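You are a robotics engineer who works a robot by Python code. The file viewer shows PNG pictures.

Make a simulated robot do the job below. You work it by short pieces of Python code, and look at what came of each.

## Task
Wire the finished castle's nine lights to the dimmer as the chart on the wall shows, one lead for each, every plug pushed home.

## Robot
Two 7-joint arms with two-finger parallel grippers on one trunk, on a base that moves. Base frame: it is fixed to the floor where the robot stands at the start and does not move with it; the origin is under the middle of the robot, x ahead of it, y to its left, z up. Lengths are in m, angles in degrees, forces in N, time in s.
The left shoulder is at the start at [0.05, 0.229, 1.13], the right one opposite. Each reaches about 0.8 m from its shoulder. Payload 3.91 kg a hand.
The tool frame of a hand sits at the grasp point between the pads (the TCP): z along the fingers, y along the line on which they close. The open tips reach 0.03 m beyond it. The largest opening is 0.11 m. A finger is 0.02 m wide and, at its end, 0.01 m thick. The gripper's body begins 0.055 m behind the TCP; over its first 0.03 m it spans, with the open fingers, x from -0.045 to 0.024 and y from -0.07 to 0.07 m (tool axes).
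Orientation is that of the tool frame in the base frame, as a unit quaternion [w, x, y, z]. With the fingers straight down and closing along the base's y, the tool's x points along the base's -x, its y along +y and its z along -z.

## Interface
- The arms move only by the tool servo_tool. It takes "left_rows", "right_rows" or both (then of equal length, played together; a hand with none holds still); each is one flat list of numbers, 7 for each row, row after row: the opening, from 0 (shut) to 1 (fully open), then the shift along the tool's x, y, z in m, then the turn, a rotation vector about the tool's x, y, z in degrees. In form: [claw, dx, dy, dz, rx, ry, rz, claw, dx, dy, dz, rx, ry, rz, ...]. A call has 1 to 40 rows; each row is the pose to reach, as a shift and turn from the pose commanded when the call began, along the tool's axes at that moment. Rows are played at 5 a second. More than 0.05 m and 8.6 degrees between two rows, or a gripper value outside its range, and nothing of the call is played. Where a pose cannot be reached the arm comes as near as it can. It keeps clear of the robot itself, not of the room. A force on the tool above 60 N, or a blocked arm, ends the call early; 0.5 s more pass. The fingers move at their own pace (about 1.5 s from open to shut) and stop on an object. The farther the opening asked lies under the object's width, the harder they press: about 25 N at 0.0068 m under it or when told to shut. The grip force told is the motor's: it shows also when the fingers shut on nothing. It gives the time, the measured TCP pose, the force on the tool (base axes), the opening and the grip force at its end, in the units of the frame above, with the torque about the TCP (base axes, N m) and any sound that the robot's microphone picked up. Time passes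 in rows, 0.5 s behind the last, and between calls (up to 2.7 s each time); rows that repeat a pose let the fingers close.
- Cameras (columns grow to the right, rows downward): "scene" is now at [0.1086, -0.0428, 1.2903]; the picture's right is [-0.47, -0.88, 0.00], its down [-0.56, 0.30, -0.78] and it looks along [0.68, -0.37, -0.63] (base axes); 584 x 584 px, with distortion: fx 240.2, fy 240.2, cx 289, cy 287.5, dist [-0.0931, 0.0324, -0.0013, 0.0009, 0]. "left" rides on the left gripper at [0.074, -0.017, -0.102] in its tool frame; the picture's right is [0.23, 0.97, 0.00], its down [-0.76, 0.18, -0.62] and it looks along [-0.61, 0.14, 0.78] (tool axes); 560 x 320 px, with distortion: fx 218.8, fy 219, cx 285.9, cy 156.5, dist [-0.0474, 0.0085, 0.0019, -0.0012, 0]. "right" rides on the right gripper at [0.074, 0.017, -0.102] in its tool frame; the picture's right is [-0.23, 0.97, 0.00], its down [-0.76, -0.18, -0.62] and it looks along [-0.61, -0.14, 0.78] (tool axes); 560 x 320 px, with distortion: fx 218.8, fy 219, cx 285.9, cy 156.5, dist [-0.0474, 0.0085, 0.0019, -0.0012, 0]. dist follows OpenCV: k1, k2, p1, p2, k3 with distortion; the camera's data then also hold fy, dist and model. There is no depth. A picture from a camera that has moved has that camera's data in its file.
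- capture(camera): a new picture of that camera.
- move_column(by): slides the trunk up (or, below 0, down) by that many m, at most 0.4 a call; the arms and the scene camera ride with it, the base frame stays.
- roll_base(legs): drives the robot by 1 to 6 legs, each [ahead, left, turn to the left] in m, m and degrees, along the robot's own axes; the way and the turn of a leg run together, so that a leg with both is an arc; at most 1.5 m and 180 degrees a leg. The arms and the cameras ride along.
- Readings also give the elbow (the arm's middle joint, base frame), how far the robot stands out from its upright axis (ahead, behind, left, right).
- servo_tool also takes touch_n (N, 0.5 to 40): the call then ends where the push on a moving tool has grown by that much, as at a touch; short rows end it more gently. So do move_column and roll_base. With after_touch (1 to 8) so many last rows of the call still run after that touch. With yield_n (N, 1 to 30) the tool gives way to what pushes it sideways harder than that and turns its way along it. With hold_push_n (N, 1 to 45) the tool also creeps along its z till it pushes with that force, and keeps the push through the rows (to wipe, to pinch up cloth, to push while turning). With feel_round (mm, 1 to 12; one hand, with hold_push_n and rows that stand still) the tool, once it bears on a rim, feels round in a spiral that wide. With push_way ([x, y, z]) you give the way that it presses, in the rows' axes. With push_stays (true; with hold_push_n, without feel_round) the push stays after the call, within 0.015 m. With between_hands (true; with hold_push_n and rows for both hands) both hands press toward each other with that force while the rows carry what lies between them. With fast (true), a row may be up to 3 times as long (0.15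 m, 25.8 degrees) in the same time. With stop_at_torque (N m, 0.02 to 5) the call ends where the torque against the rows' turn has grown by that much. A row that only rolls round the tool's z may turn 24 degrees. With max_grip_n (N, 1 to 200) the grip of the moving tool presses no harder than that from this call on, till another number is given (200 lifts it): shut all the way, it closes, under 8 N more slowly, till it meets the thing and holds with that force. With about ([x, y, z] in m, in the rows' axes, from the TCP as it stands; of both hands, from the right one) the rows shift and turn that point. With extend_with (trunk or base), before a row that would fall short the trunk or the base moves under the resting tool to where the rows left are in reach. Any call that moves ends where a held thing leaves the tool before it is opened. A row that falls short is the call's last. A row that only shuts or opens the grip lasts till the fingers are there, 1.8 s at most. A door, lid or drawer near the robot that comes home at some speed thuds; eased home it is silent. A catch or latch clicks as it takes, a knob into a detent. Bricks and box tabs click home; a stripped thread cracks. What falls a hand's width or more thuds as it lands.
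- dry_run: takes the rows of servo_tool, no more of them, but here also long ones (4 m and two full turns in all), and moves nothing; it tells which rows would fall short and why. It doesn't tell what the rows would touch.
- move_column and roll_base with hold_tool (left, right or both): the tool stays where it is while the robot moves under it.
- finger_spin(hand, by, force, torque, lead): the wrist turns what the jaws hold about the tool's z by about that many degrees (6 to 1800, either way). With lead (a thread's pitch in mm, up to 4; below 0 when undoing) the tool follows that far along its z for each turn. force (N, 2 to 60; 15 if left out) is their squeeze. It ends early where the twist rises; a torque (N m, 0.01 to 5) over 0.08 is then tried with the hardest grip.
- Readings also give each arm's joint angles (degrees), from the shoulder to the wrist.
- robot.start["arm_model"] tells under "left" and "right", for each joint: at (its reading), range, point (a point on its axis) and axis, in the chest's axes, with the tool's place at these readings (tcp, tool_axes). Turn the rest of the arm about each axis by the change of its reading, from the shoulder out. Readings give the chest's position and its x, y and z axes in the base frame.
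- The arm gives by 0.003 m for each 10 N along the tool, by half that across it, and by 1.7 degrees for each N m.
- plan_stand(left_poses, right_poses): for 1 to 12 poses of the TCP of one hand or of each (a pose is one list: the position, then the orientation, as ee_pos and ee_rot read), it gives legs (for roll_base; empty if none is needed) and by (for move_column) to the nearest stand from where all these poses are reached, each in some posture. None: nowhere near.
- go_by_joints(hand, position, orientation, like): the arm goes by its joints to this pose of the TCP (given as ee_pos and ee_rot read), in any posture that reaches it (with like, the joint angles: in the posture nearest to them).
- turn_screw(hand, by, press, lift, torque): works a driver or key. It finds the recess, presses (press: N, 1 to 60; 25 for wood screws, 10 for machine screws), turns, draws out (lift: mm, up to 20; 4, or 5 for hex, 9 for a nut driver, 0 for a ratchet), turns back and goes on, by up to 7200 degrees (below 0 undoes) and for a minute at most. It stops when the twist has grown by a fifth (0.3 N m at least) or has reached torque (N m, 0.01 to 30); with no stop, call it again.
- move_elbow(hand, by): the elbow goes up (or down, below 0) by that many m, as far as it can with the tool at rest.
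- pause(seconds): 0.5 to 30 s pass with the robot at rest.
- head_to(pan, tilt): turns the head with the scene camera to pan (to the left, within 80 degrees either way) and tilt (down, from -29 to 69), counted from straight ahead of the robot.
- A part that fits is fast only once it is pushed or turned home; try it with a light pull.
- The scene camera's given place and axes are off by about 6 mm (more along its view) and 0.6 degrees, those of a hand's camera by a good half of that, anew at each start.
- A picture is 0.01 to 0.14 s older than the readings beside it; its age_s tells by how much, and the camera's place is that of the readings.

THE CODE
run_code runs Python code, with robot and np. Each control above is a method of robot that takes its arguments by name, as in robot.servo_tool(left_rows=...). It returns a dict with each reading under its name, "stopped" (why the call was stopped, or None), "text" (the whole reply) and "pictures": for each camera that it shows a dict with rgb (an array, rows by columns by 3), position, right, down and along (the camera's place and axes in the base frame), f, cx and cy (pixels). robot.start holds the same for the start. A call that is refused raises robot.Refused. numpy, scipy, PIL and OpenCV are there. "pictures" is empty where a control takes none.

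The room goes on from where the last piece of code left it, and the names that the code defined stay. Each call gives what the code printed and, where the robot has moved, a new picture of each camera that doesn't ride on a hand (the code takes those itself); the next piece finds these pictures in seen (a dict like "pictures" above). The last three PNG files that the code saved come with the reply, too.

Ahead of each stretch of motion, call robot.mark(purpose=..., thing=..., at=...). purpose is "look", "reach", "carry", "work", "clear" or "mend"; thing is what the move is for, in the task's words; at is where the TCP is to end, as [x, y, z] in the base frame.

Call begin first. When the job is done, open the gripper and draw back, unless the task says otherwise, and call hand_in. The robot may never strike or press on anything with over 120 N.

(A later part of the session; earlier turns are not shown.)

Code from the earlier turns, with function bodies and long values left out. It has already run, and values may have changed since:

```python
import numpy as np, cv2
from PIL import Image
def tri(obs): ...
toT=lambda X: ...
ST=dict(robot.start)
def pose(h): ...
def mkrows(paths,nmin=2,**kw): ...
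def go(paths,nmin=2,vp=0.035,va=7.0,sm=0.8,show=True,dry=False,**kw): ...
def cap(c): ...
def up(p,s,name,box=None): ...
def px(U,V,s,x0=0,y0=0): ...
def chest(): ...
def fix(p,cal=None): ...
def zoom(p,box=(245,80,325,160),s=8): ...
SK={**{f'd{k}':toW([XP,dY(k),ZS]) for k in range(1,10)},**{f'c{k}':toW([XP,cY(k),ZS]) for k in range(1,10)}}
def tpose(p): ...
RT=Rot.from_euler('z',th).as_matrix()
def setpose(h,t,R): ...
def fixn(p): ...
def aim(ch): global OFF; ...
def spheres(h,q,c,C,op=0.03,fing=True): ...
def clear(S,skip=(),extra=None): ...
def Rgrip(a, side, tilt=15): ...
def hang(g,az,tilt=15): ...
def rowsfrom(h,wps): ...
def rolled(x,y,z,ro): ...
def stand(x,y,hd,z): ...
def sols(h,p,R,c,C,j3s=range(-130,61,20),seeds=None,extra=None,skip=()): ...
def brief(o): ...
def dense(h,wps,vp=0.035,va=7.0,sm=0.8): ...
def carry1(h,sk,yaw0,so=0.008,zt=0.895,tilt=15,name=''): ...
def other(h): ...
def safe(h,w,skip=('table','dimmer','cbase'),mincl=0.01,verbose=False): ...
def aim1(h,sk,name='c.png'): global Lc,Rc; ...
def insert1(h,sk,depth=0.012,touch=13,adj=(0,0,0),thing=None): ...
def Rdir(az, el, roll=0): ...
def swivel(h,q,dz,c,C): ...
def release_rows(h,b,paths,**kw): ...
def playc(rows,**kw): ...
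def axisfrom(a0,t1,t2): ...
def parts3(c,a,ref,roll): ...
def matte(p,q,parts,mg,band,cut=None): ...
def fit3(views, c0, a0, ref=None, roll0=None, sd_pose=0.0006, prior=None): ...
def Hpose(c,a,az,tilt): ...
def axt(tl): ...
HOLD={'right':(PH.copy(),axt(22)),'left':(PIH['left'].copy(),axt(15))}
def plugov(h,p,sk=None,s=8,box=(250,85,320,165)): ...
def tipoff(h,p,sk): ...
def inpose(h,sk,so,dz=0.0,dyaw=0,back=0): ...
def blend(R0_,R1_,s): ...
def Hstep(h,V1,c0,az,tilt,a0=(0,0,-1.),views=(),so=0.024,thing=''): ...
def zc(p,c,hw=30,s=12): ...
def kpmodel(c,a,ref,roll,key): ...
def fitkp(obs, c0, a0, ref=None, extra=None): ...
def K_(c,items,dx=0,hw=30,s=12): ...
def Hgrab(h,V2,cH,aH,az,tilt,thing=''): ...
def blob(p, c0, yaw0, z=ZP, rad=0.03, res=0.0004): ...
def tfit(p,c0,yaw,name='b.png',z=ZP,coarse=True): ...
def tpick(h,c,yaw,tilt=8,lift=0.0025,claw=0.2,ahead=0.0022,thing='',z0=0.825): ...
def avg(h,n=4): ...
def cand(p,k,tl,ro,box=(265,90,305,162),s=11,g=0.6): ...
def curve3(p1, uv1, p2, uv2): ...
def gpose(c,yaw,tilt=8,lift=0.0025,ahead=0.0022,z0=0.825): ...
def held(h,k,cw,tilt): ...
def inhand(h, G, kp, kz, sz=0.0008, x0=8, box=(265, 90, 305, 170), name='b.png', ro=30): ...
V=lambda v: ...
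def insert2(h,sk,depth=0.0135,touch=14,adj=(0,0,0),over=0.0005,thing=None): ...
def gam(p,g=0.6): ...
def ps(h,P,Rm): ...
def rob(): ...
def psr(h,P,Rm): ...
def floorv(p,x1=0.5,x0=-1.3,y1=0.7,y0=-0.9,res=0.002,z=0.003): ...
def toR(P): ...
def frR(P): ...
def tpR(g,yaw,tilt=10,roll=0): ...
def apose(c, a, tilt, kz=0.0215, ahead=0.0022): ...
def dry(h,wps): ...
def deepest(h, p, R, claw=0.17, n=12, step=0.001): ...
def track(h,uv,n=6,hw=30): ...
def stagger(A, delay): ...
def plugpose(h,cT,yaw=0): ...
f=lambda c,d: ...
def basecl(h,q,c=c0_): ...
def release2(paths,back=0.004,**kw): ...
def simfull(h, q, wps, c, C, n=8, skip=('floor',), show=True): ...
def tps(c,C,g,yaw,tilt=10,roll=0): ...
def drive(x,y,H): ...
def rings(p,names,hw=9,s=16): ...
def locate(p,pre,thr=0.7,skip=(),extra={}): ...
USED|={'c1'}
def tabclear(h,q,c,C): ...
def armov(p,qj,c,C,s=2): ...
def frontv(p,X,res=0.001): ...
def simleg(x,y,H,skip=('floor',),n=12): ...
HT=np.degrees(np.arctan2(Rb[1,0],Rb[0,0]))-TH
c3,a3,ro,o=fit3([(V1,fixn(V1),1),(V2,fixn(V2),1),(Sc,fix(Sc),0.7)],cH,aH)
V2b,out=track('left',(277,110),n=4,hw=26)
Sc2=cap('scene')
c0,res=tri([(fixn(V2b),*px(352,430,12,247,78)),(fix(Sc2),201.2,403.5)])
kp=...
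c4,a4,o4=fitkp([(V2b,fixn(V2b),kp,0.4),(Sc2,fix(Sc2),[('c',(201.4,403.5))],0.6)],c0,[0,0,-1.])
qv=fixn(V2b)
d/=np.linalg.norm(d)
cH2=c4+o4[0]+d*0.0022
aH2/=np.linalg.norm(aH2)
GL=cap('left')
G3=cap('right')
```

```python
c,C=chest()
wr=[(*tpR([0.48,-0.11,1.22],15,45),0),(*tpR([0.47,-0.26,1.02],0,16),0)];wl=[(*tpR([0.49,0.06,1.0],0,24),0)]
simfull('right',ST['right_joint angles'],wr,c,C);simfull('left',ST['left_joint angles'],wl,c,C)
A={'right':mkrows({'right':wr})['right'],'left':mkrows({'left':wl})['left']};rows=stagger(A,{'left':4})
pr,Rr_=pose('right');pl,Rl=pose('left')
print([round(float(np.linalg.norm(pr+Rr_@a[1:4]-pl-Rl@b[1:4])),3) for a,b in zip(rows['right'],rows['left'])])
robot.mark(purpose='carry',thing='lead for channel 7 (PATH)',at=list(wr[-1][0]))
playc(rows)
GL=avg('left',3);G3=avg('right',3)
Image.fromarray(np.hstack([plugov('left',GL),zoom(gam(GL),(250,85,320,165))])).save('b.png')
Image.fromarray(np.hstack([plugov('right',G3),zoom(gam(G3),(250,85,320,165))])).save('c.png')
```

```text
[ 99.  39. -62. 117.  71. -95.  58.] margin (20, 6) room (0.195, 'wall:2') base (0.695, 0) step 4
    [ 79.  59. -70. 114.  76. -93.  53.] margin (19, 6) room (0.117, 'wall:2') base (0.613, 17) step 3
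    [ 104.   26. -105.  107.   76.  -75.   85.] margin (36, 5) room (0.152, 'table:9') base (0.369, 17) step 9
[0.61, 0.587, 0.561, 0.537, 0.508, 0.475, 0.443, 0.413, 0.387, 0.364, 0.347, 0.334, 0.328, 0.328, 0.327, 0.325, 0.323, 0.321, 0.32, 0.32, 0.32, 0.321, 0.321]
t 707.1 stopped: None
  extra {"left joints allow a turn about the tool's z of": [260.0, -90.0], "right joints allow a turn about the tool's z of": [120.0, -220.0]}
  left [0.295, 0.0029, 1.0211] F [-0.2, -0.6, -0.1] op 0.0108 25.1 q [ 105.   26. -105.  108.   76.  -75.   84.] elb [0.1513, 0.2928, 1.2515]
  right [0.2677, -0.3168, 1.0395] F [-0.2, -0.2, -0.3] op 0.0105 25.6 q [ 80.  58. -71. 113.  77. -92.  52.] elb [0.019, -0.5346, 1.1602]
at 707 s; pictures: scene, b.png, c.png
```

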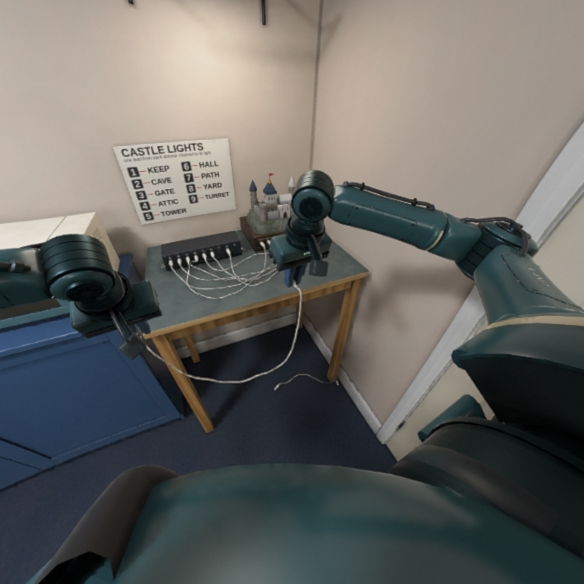

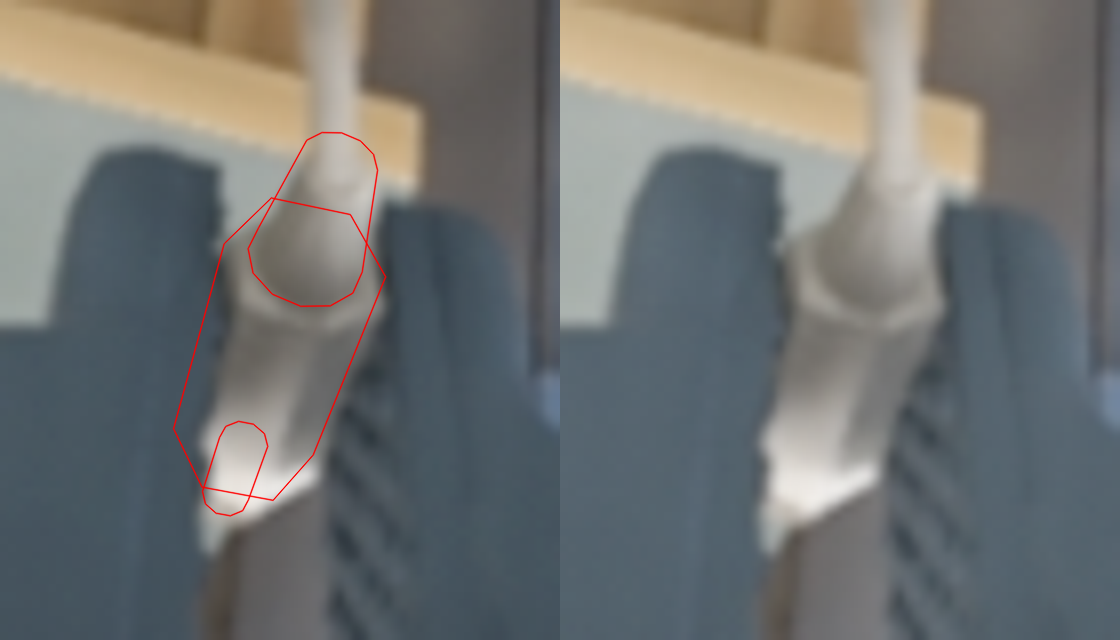

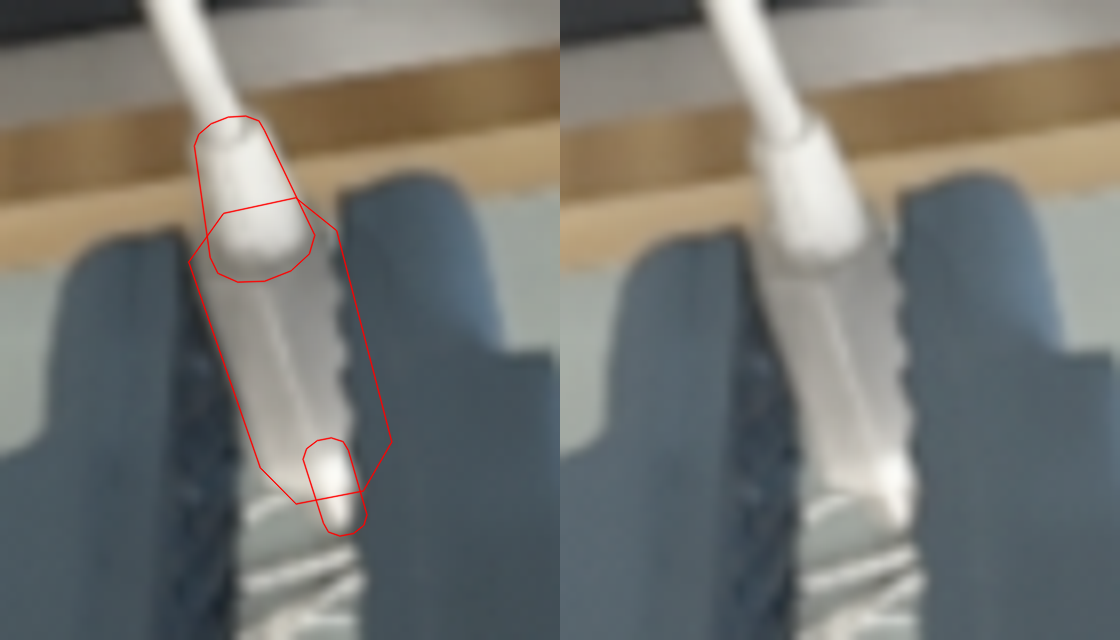

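```python
kR,tR=inhand('right',G3,{'boot':V(126),'rear':V(282),'front':V(492),'tip':V(526)},0.0223,sz=0.001,x0=12,ro=30)
kL,tL=inhand('left',GL,{'boot':V(171),'rear':V(330),'front':V(508)},0.0178,sz=0.001,x0=22,ro=30,name='c.png')
HOLD['right']=(kR,axt(tR));HOLD['left']=(kL,axt(tL));c,C=chest()
for st in [(-0.323,-0.30,0),(-0.323,-0.275,0),(-0.32,-0.27,-3)]:
  c2,C2=stand(*st,c[2]);print(st)
  for g in([0.55,-0.33,0.97],[0.56,-0.30,0.95]):
    qr=simfull('right',ST['right_joint angles'],[tpR(g,-st[2],tR)],c,C);print('  at the stand',clear(spheres('right',qr,c2,C2)))
    simfull('right',qr,[inpose('right','c9',0.013,0.003),inpose('right','c9',-0.01)],c2,C2,skip=('table','dimmer','cbase','castle','apron'))
  simfull('left',ST['left_joint angles'],[inpose('left','d7',0.013,0.003),inpose('left','d7',-0.01)],c2,C2,skip=('table','dimmer','cbase','apron'))
```

```text
in hand [-0.0019  0.      0.0225] tilt 11.0 res [-0.3  0.3  0.1 -0.1  0.2] sd [0.6 0.9 0.8]
in hand [-0.0025  0.      0.018 ] tilt 21.8 res [-0.5  0.7 -0.1  0.2] sd [0.7 1.  1. ]
(-0.323, -0.3, 0)
    [ 78.  53. -73.  86.  77. -87.  31.] margin (23, 6) room (0.118, 'wall:2') base (0.609, 17) step 4
  at the stand (-0.01817757727051965, 'wall:2')
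    [ 70.  50. -75.  63.  76. -73.  13.] margin (30, 6) room (-0.019, 'wall:2') base (0.579, 17) step 4
    [ 71.  45. -75.  54.  77. -72.   8.] margin (42, 6) room (-0.005, 'wall:2') base (0.58, 17) step 1
    [ 77.  49. -75.  85.  75. -86.  34.] margin (23, 6) room (0.12, 'wall:2') base (0.596, 17) step 4
  at the stand (-0.0017020921329232025, 'wall:2')
    [ 70.  50. -75.  63.  76. -73.  13.] margin (31, 6) room (-0.01, 'wall:2') base (0.579, 17) step 4
    [ 71.  45. -75.  54.  77. -72.   8.] margin (42, 6) room (-0.005, 'wall:2') base (0.58, 17) step 1
    [  87.    8. -109.   69.   72.  -62.   71.] margin (31, 2) room (0.118, 'castle:9') base (0.5, 14) step 6
    [  85.    5. -108.   61.   74.  -60.   65.] margin (28, 2) room (0.105, 'castle:9') base (0.502, 14) step 1
(-0.323, -0.275, 0)
    [ 78.  53. -73.  86.  77. -87.  31.] margin (23, 6) room (0.118, 'wall:2') base (0.609, 17) step 4
  at the stand (0.0068224227294803735, 'wall:2')
    [ 70.  51. -75.  60.  78. -72.   8.] margin (30, 6) room (0.004, 'wall:2') base (0.589, 17) step 5
    [ 71.  45. -74.  49.  78. -72.   4.] margin (43, 6) room (0.018, 'wall:2') base (0.59, 17) step 1
    [ 77.  49. -75.  85.  75. -86.  34.] margin (23, 6) room (0.12, 'wall:2') base (0.596, 17) step 4
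  at the stand (0.02329790786707682, 'wall:2')
    [ 70.  51. -75.  60.  78. -72.   8.] margin (31, 6) room (0.011, 'wall:2') base (0.587, 17) step 5
    [ 71.  45. -74.  49.  78. -72.   4.] margin (43, 6) room (0.018, 'wall:2') base (0.59, 17) step 1
    [  86.    3. -109.   65.   73.  -62.   71.] margin (26, 2) room (0.117, 'oven:2') base (0.5, 17) step 7
    [  85.    1. -108.   57.   75.  -61.   65.] margin (24, 2) room (0.105, 'castle:9') base (0.502, 17) step 1
(-0.32, -0.27, -3)
    [ 78.  53. -73.  86.  77. -87.  28.] margin (23, 6) room (0.117, 'wall:2') base (0.609, 17) step 4
  at the stand (-0.0011447274063865337, 'wall:2')
    [ 71.  46. -75.  55.  77. -73.   6.] margin (30, 6) room (-0.0, 'wall:2') base (0.589, 17) step 5
    [ 72.  39. -75.  44.  78. -72.   1.] margin (42, 6) room (0.029, 'wall:2') base (0.59, 17) step 2
    [ 77.  49. -75.  84.  75. -85.  31.] margin (24, 6) room (0.12, 'wall:2') base (0.596, 17) step 4
  at the stand (0.014317670894764614, 'wall:2')
    [ 71.  46. -75.  55.  77. -73.   6.] margin (31, 6) room (0.012, 'wall:2') base (0.588, 17) step 5
    [ 72.  39. -75.  44.  78. -72.   1.] margin (42, 6) room (0.029, 'wall:2') base (0.59, 17) step 2
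    [  87.    7. -109.   70.   72.  -63.   74.] margin (30, 2) room (0.108, 'oven:2') base (0.499, 17) step 6
    [  85.    5. -109.   62.   74.  -62.   69.] margin (28, 2) room (0.105, 'castle:9') base (0.5, 17) step 1
at 707 s; pictures: b.png, c.png
```

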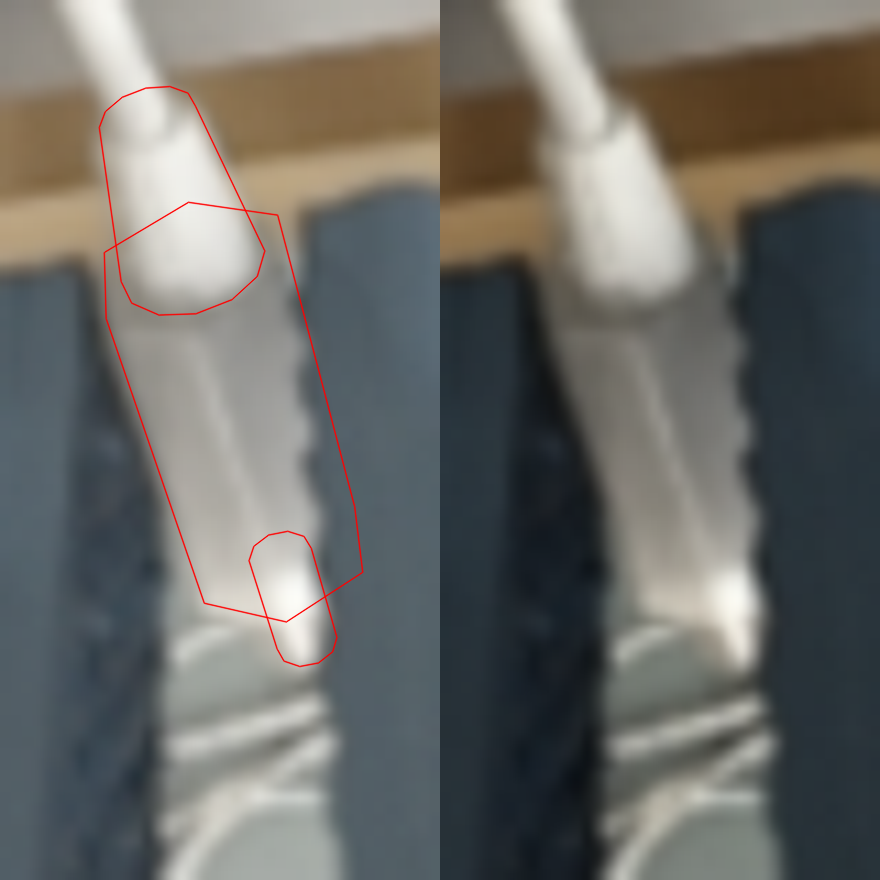

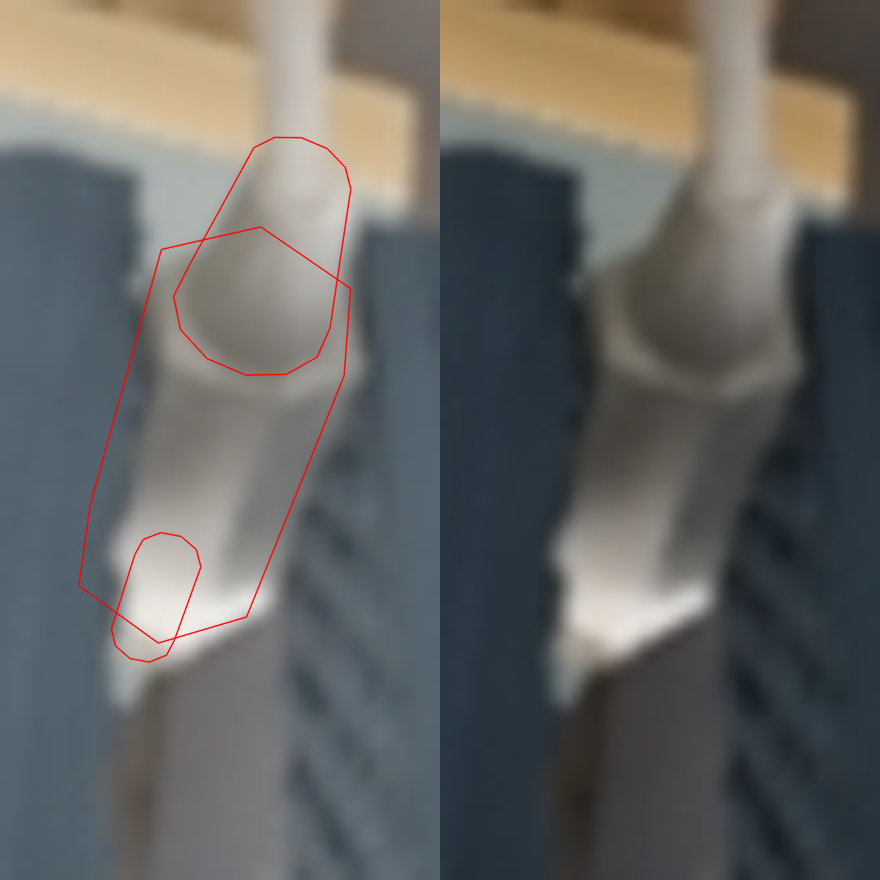

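```python
wr=[(*tpR([0.565,-0.31,0.965],0,tR),0)];wl=[(*tpR([0.555,-0.01,0.965],0,tL),0)]
simfull('right',ST['right_joint angles'],wr,c,C);simfull('left',ST['left_joint angles'],wl,c,C)
robot.mark(purpose='carry',thing='lead for channel 7 (PATH)',at=list(inpose('right','c9',0.04,0.045)[0]))
go({'right':wr,'left':wl})
assert simleg(-0.325,-0.255,0)>0.018
r=drive(-0.325,-0.255,0)
Lc=cap('left');Rc=cap('right');up(gam(Lc),2.5,'a.png');up(gam(Rc),2.5,'b.png')
```

```text
[ 78.  49. -74.  83.  76. -87.  32.] margin (23, 6) room (0.12, 'wall:2') base (0.609, 17) step 4
    [  98.   10. -104.   81.   78.  -72.   75.] margin (33, 2) room (0.172, 'table:14') base (0.575, 17) step 4
t 709.0 stopped: None
  extra {"left joints allow a turn about the tool's z of": [240.0, -100.0], "right joints allow a turn about the tool's z of": [140.0, -200.0]}
  left [0.3586, -0.0711, 0.9865] F [-0.3, -0.3, 0.3] op 0.0108 24.9 q [  97.   10. -104.   81.   77.  -72.   75.] elb [0.1779, 0.2041, 1.2165]
  right [0.3615, -0.3715, 0.9874] F [0.0, 1.2, 0.1] op 0.0105 25.0 q [ 77.  49. -73.  83.  75. -87.  32.] elb [0.0572, -0.5027, 1.144]
{'left': (0.098, 'dimmer:17', np.float64(1.0)), 'right': (0.039, 'wall:2', np.float64(1.0)), 'base': (0.092, 'legL:0', np.float64(1.0))}
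t 711.6 stopped: None
  left [0.6733, -0.2432, 0.9855] F [1.1, -0.3, -0.1] op 0.0108 24.8 q [  97.   10. -104.   81.   77.  -72.   75.] elb [0.5138, 0.0487, 1.2177]
  right [0.6517, -0.5443, 0.9876] F [0.8, -0.5, -0.2] op 0.0105 24.8 q [ 77.  49. -73.  83.  75. -87.  32.] elb [0.3374, -0.6514, 1.146]
leg [ 0.334 -0.106 -4.422] now [-0.332 -0.256] 0.1 None
at 712 s; pictures: scene, a.png, b.png
```

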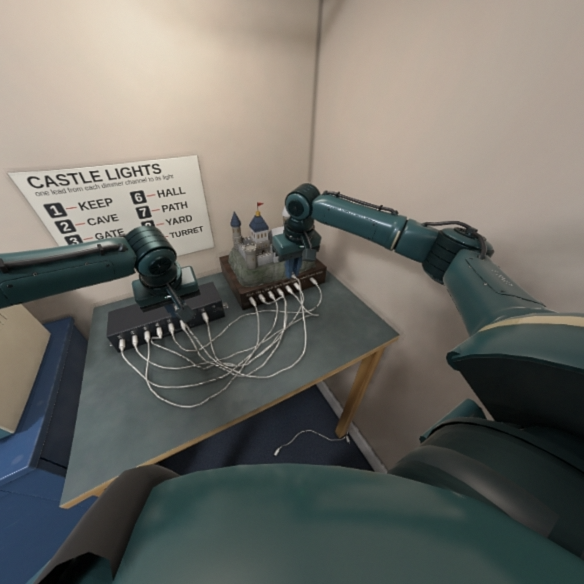

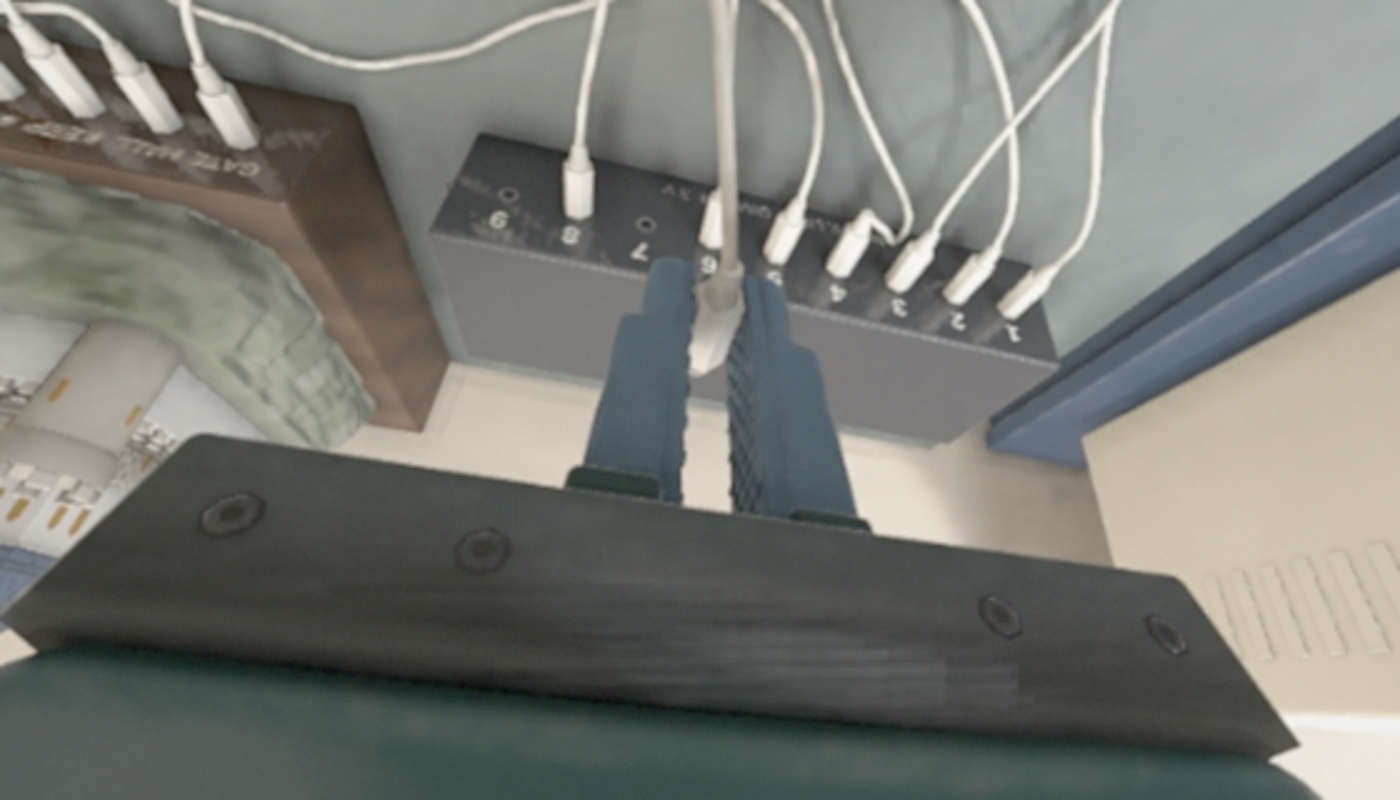

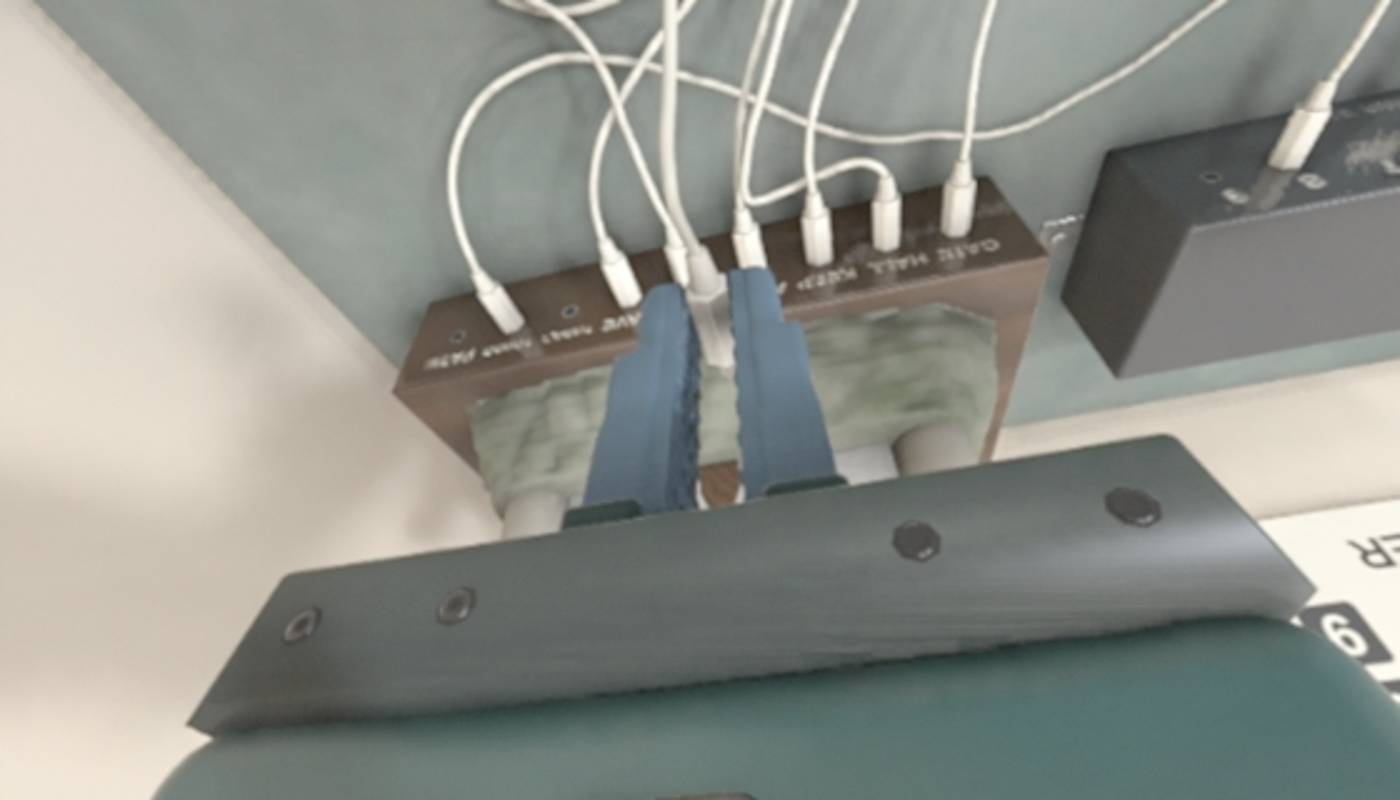

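```python
wl=[(*inpose('left','d7',0.028,0.04),0),(*inpose('left','d7',0.013,0.003),0,0.012)]
wr=[(*inpose('right','c9',0.022,0.04),0),(*inpose('right','c9',0.013,0.003),0,0.012)]
sk=('table','dimmer','cbase','apron')
safe('left',wl+[inpose('left','d7',-0.011)],skip=sk);safe('right',wr+[inpose('right','c9',-0.011)],skip=sk+('castle',),verbose=True)
go({'left':wl+[(*inpose('left','d7',-0.0135),0)],'right':wr+[(*inpose('right','c9',-0.0135),0)]},dry=True)
robot.mark(purpose='carry',thing='lead for channel 7 (PATH)',at=list(wr[-1][0]))
go({'left':wl,'right':wr})
aim1('left','d7','b.png');aim1('right','c9')
```

```text
left [  82.   -5. -107.   47.   76.  -61.   60.] ((17.92182972027168, 2), (0.10475065626717522, 'castle:9'))
    [ 72.  51. -72.  58.  78. -76.   5.] elbow [-0.085 -0.717  1.129] wrist [ 0.215 -0.711  1.111] (29.91158200969616, 6) (0.026467549787151448, 'wall:2')
    [ 70.  48. -73.  51.  78. -72.   2.] elbow [-0.073 -0.702  1.115] wrist [ 0.224 -0.711  1.074] (29.91158200969616, 6) (0.026467549787151448, 'wall:2')
    [ 72.  40. -73.  38.  78. -71.  -4.] elbow [-0.046 -0.672  1.115] wrist [ 0.248 -0.711  1.071] (29.91158200969616, 6) (0.026467549787151448, 'wall:2')
right [ 72.  40. -73.  38.  78. -71.  -4.] ((29.91158200969616, 6), (0.026467549787151448, 'wall:2'))
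DRY 11 every row is in reach
t 714.7 stopped: None
  extra {"left joints allow a turn about the tool's z of": [240.0, -110.0], "right joints allow a turn about the tool's z of": [170.0, -170.0]}
  left [0.7136, -0.2742, 0.8838] F [-0.2, -0.4, 0.3] op 0.0108 24.8 q [  83.   -2. -107.   56.   73.  -62.   67.] elb [0.5039, -0.0139, 1.1499]
  right [0.6641, -0.6939, 0.8886] F [0.3, 0.3, -0.5] op 0.0105 25.0 q [ 68.  47. -70.  51.  76. -72.   2.] elb [0.3343, -0.6434, 1.1135]
left (['d9'], array([-0.4,  0.4, -0.9]), 0.02) off [13.1  0.3 -4.1] axis [ 1.     0.003 -0.003] F [-0.2 -0.4  0.3]
right (['c7'], array([-0. ,  0.8,  0.3]), 0.02) off [14.2  0.4 -4.3] axis [ 1.    -0.003  0.001] F [ 0.3  0.3 -0.5]
at 715 s; pictures: scene, b.png, a.png, c.png
```

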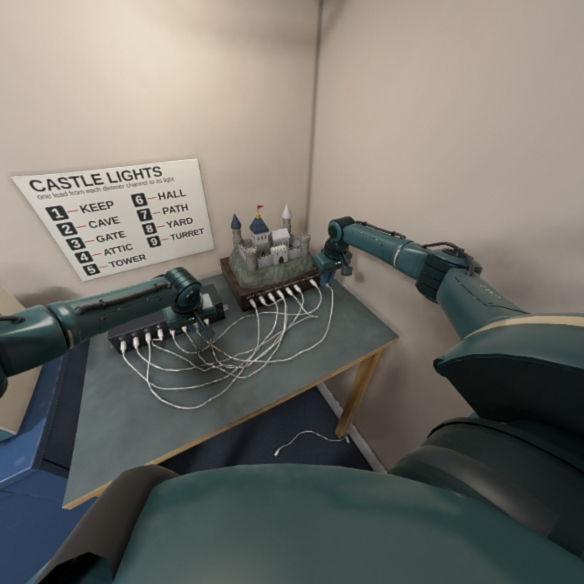

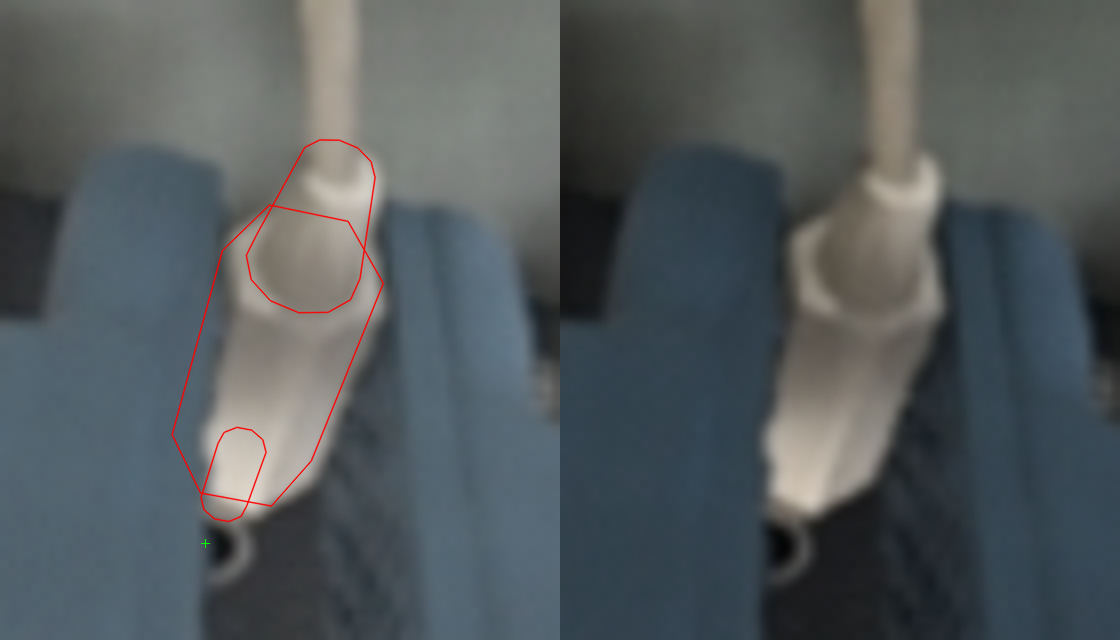

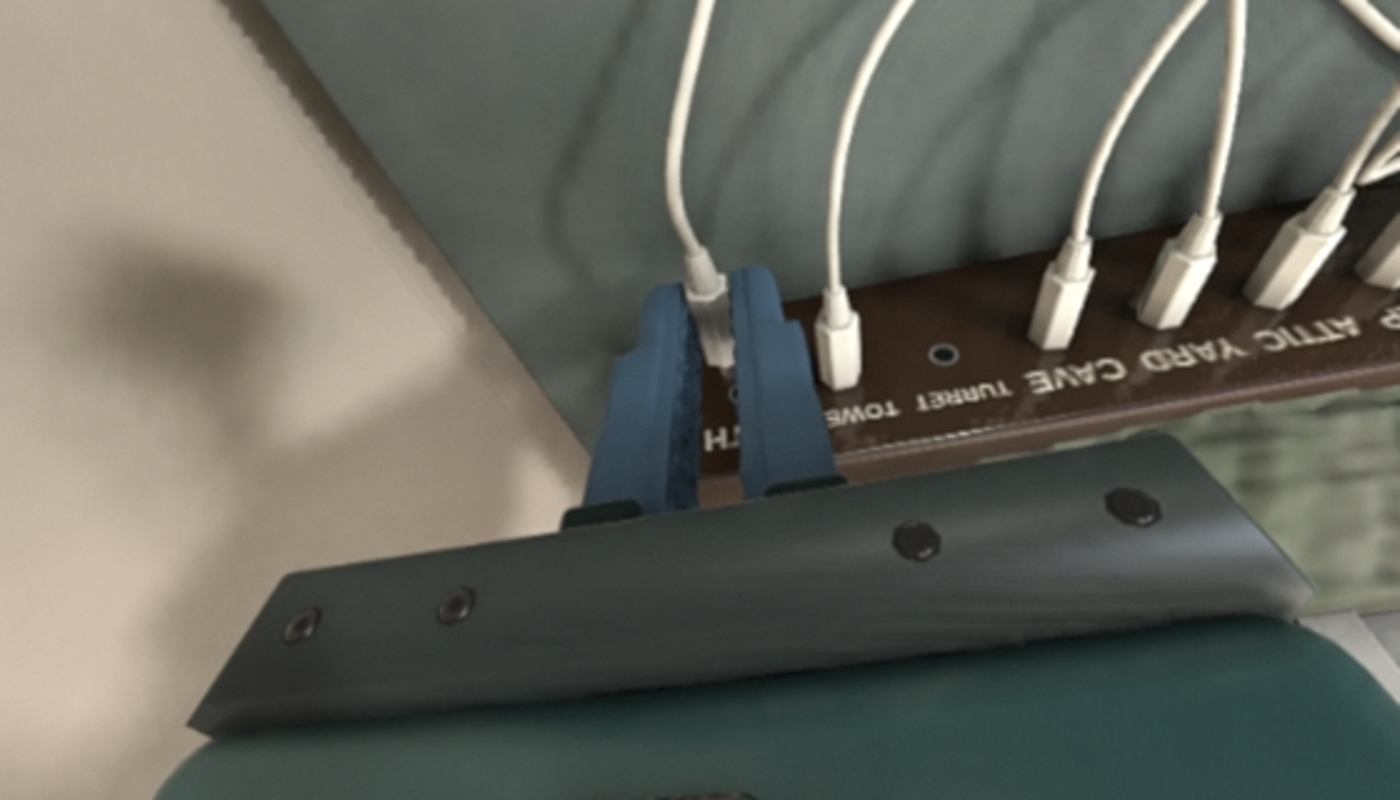

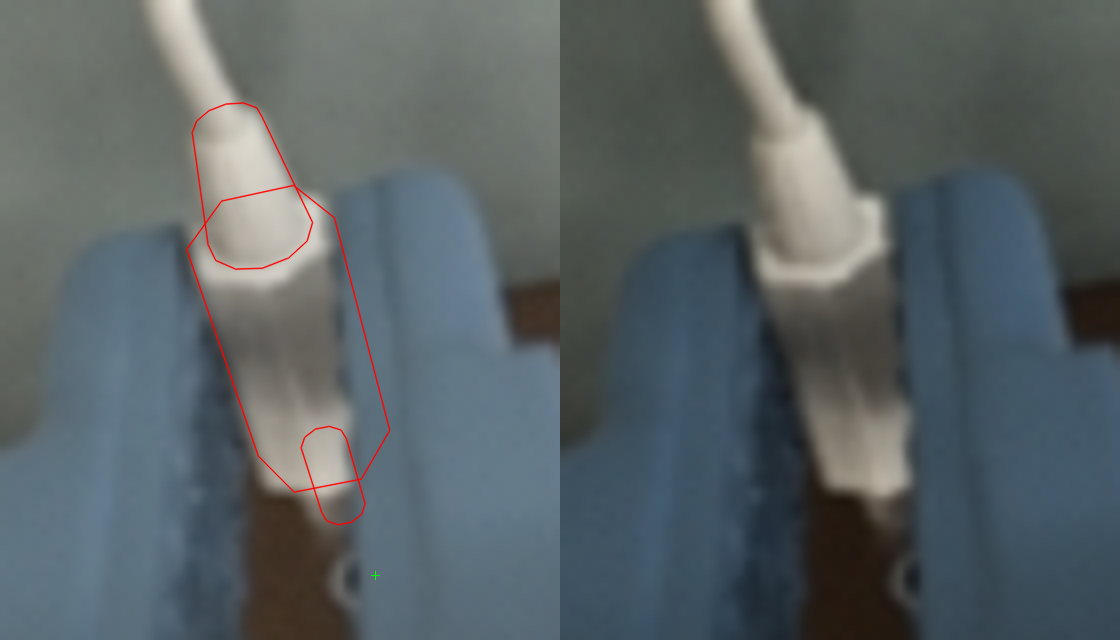

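```python
Lc=avg('left',3);Rc=avg('right',3);print(locate(Lc,'d',skip=USED),locate(Rc,'c',skip=USED))
Image.fromarray(np.vstack([rings(Lc,['d7','d9']),rings(Rc,['c9','c7'])])).resize((1152,1152),Image.BICUBIC).save('b.png')
for h,p,s in(('left',Lc,'d7'),('right',Rc,'c9')):
    OFF[h]=tipoff(h,p,s)[0];setpose(h,*tpose(p));print(h,OFF[h]*1000)
print({k:toT(v).round(4).tolist() for k,v in SK.items() if k in('c7','c8','c9','d7','d9')})
```

```text
(['d9'], array([-0.2,  0.2, -0.5]), 0.01) (['c7'], array([-0.2,  0.5, -0. ]), 0.01)
left [13.1437  0.3145 -4.0767]
right [13.8765  0.3198 -4.0607]
{'d7': [0.3011, -0.2887, 0.8629], 'd9': [0.3011, -0.3507, 0.8629], 'c7': [0.3012, -0.6489, 0.8629], 'c8': [0.3012, -0.6798, 0.8629], 'c9': [0.3012, -0.7108, 0.8629]}
at 715 s; pictures: b.png
```

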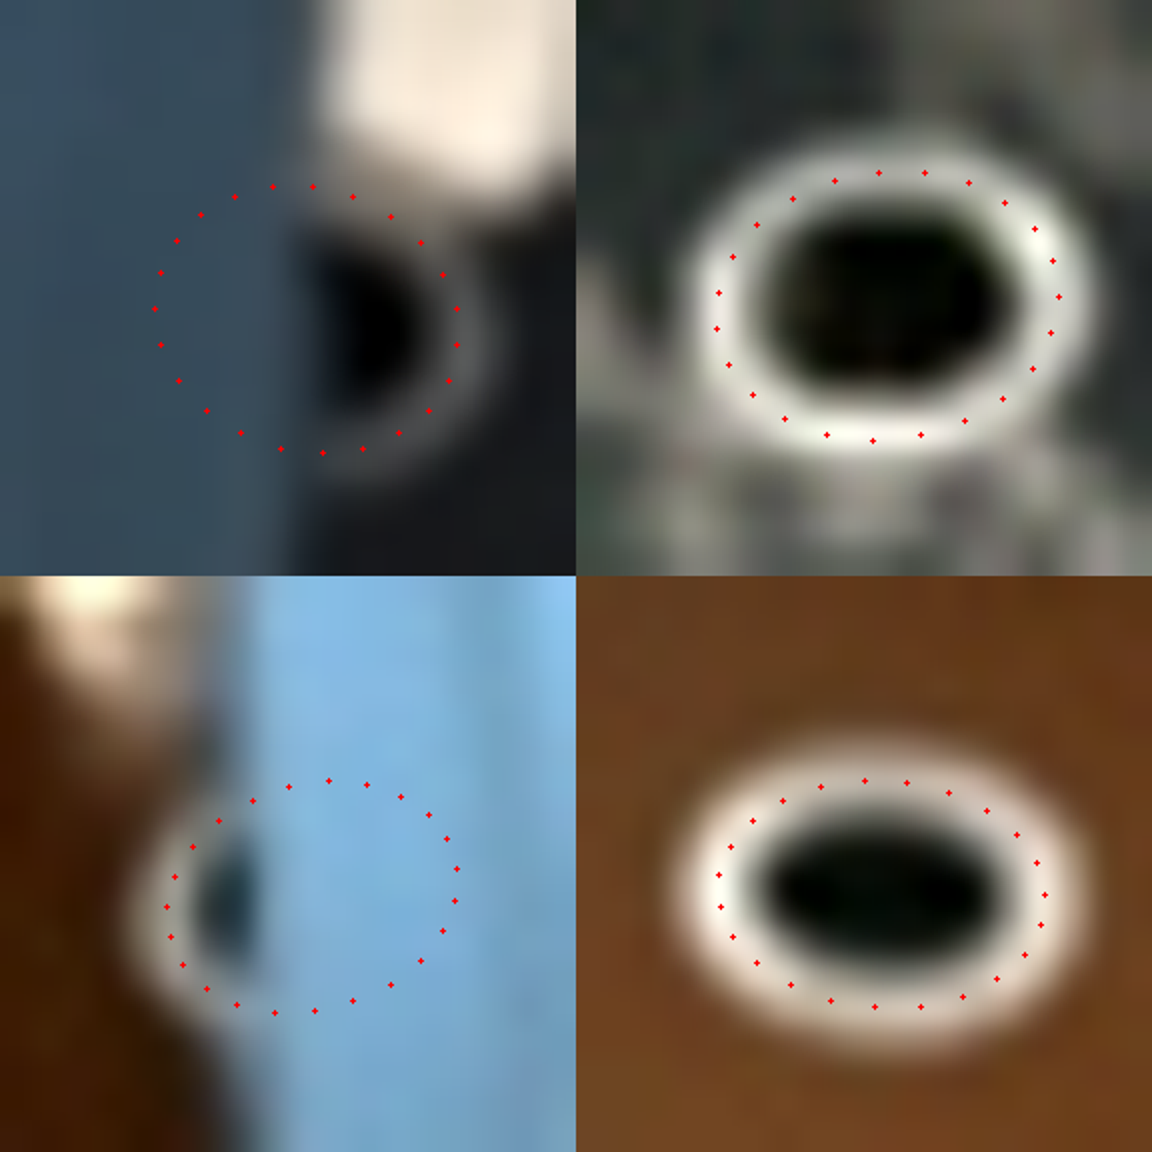

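```python
r=insert2('right','c9',adj=(0,-0.0002,0.0001),thing='plug into the PATH socket')
if r.get('heard')=='snap':
    USED|={'c9'};Image.open('c.png').save('b.png')
    Lc=avg('left',2);print(locate(Lc,'d',skip=USED));OFF['left']=tipoff('left',Lc,'d7')[0];setpose('left',*tpose(Lc));print(OFF['left']*1000)
    r=insert2('left','d7',adj=(0,0.0001,0.0002),thing='plug into dimmer channel 7')
```

```text
t 718.3 stopped: stopped in row 14 (right hand): the force on the tool changed by as much as was asked; the commanded pose now lies on the row's line, as far along as the tool got
  extra {"right joints allow a turn about the tool's z of": [180.0, -170.0], 'heard': 'snap', 'stopped in row 14 (right hand)': "the force on the tool changed by as much as was asked; the commanded pose now lies on the row's line, as far along as the tool got"}
  left [0.7134, -0.2739, 0.8841] F [0.1, 0.0, 0.4] op 0.0107 25.3 q [  83.   -2. -107.   56.   73.  -62.   67.] elb [0.5039, -0.0139, 1.1499]
  right [0.6893, -0.6951, 0.885] F [-4.0, 1.9, 1.6] op 0.0105 25.1 q [ 70.  40. -70.  38.  76. -72.  -4.] elb [0.3657, -0.6172, 1.1168]
right (['c7'], array([-0.7,  0.6, -0.4]), 0.01) off [-9.6 -0.6  0.2] axis [ 1.    -0.001 -0.006] F [-4.2  1.4  1.6]
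stopped in row 14 (right hand): the force on the tool changed by as much as was asked; the commanded pose now lies on the row's line, as far along as the tool got HEARD snap torque [-0.0059  0.0497  0.01  ]
(['d9'], array([-0.4,  0.2, -0.8]), 0.02)
[13.3632  0.0651 -4.4235]
t 721.4 stopped: None
  extra {"left joints allow a turn about the tool's z of": [230.0, -120.0], 'heard': 'snap'}
  left [0.7358, -0.2757, 0.8786] F [-6.7, 2.7, 1.2] op 0.0107 24.5 q [  81.   -6. -105.   45.   75.  -61.   58.] elb [0.4989, -0.0382, 1.1392]
  right [0.689, -0.695, 0.8848] F [-2.2, 0.6, 3.1] op 0.0105 24.9 q [ 70.  40. -70.  38.  76. -71.  -4.] elb [0.3647, -0.6183, 1.1162]
left ([], array([0., 0., 0.]), 0) off [-9.8 -0.5 -0.6] axis [ 1.     0.007 -0.01 ] F [-7.   1.9  1.2]
None HEARD snap torque [0.0279 0.104  0.04  ]
at 721 s; pictures: scene, b.png, a.png, c.png
```

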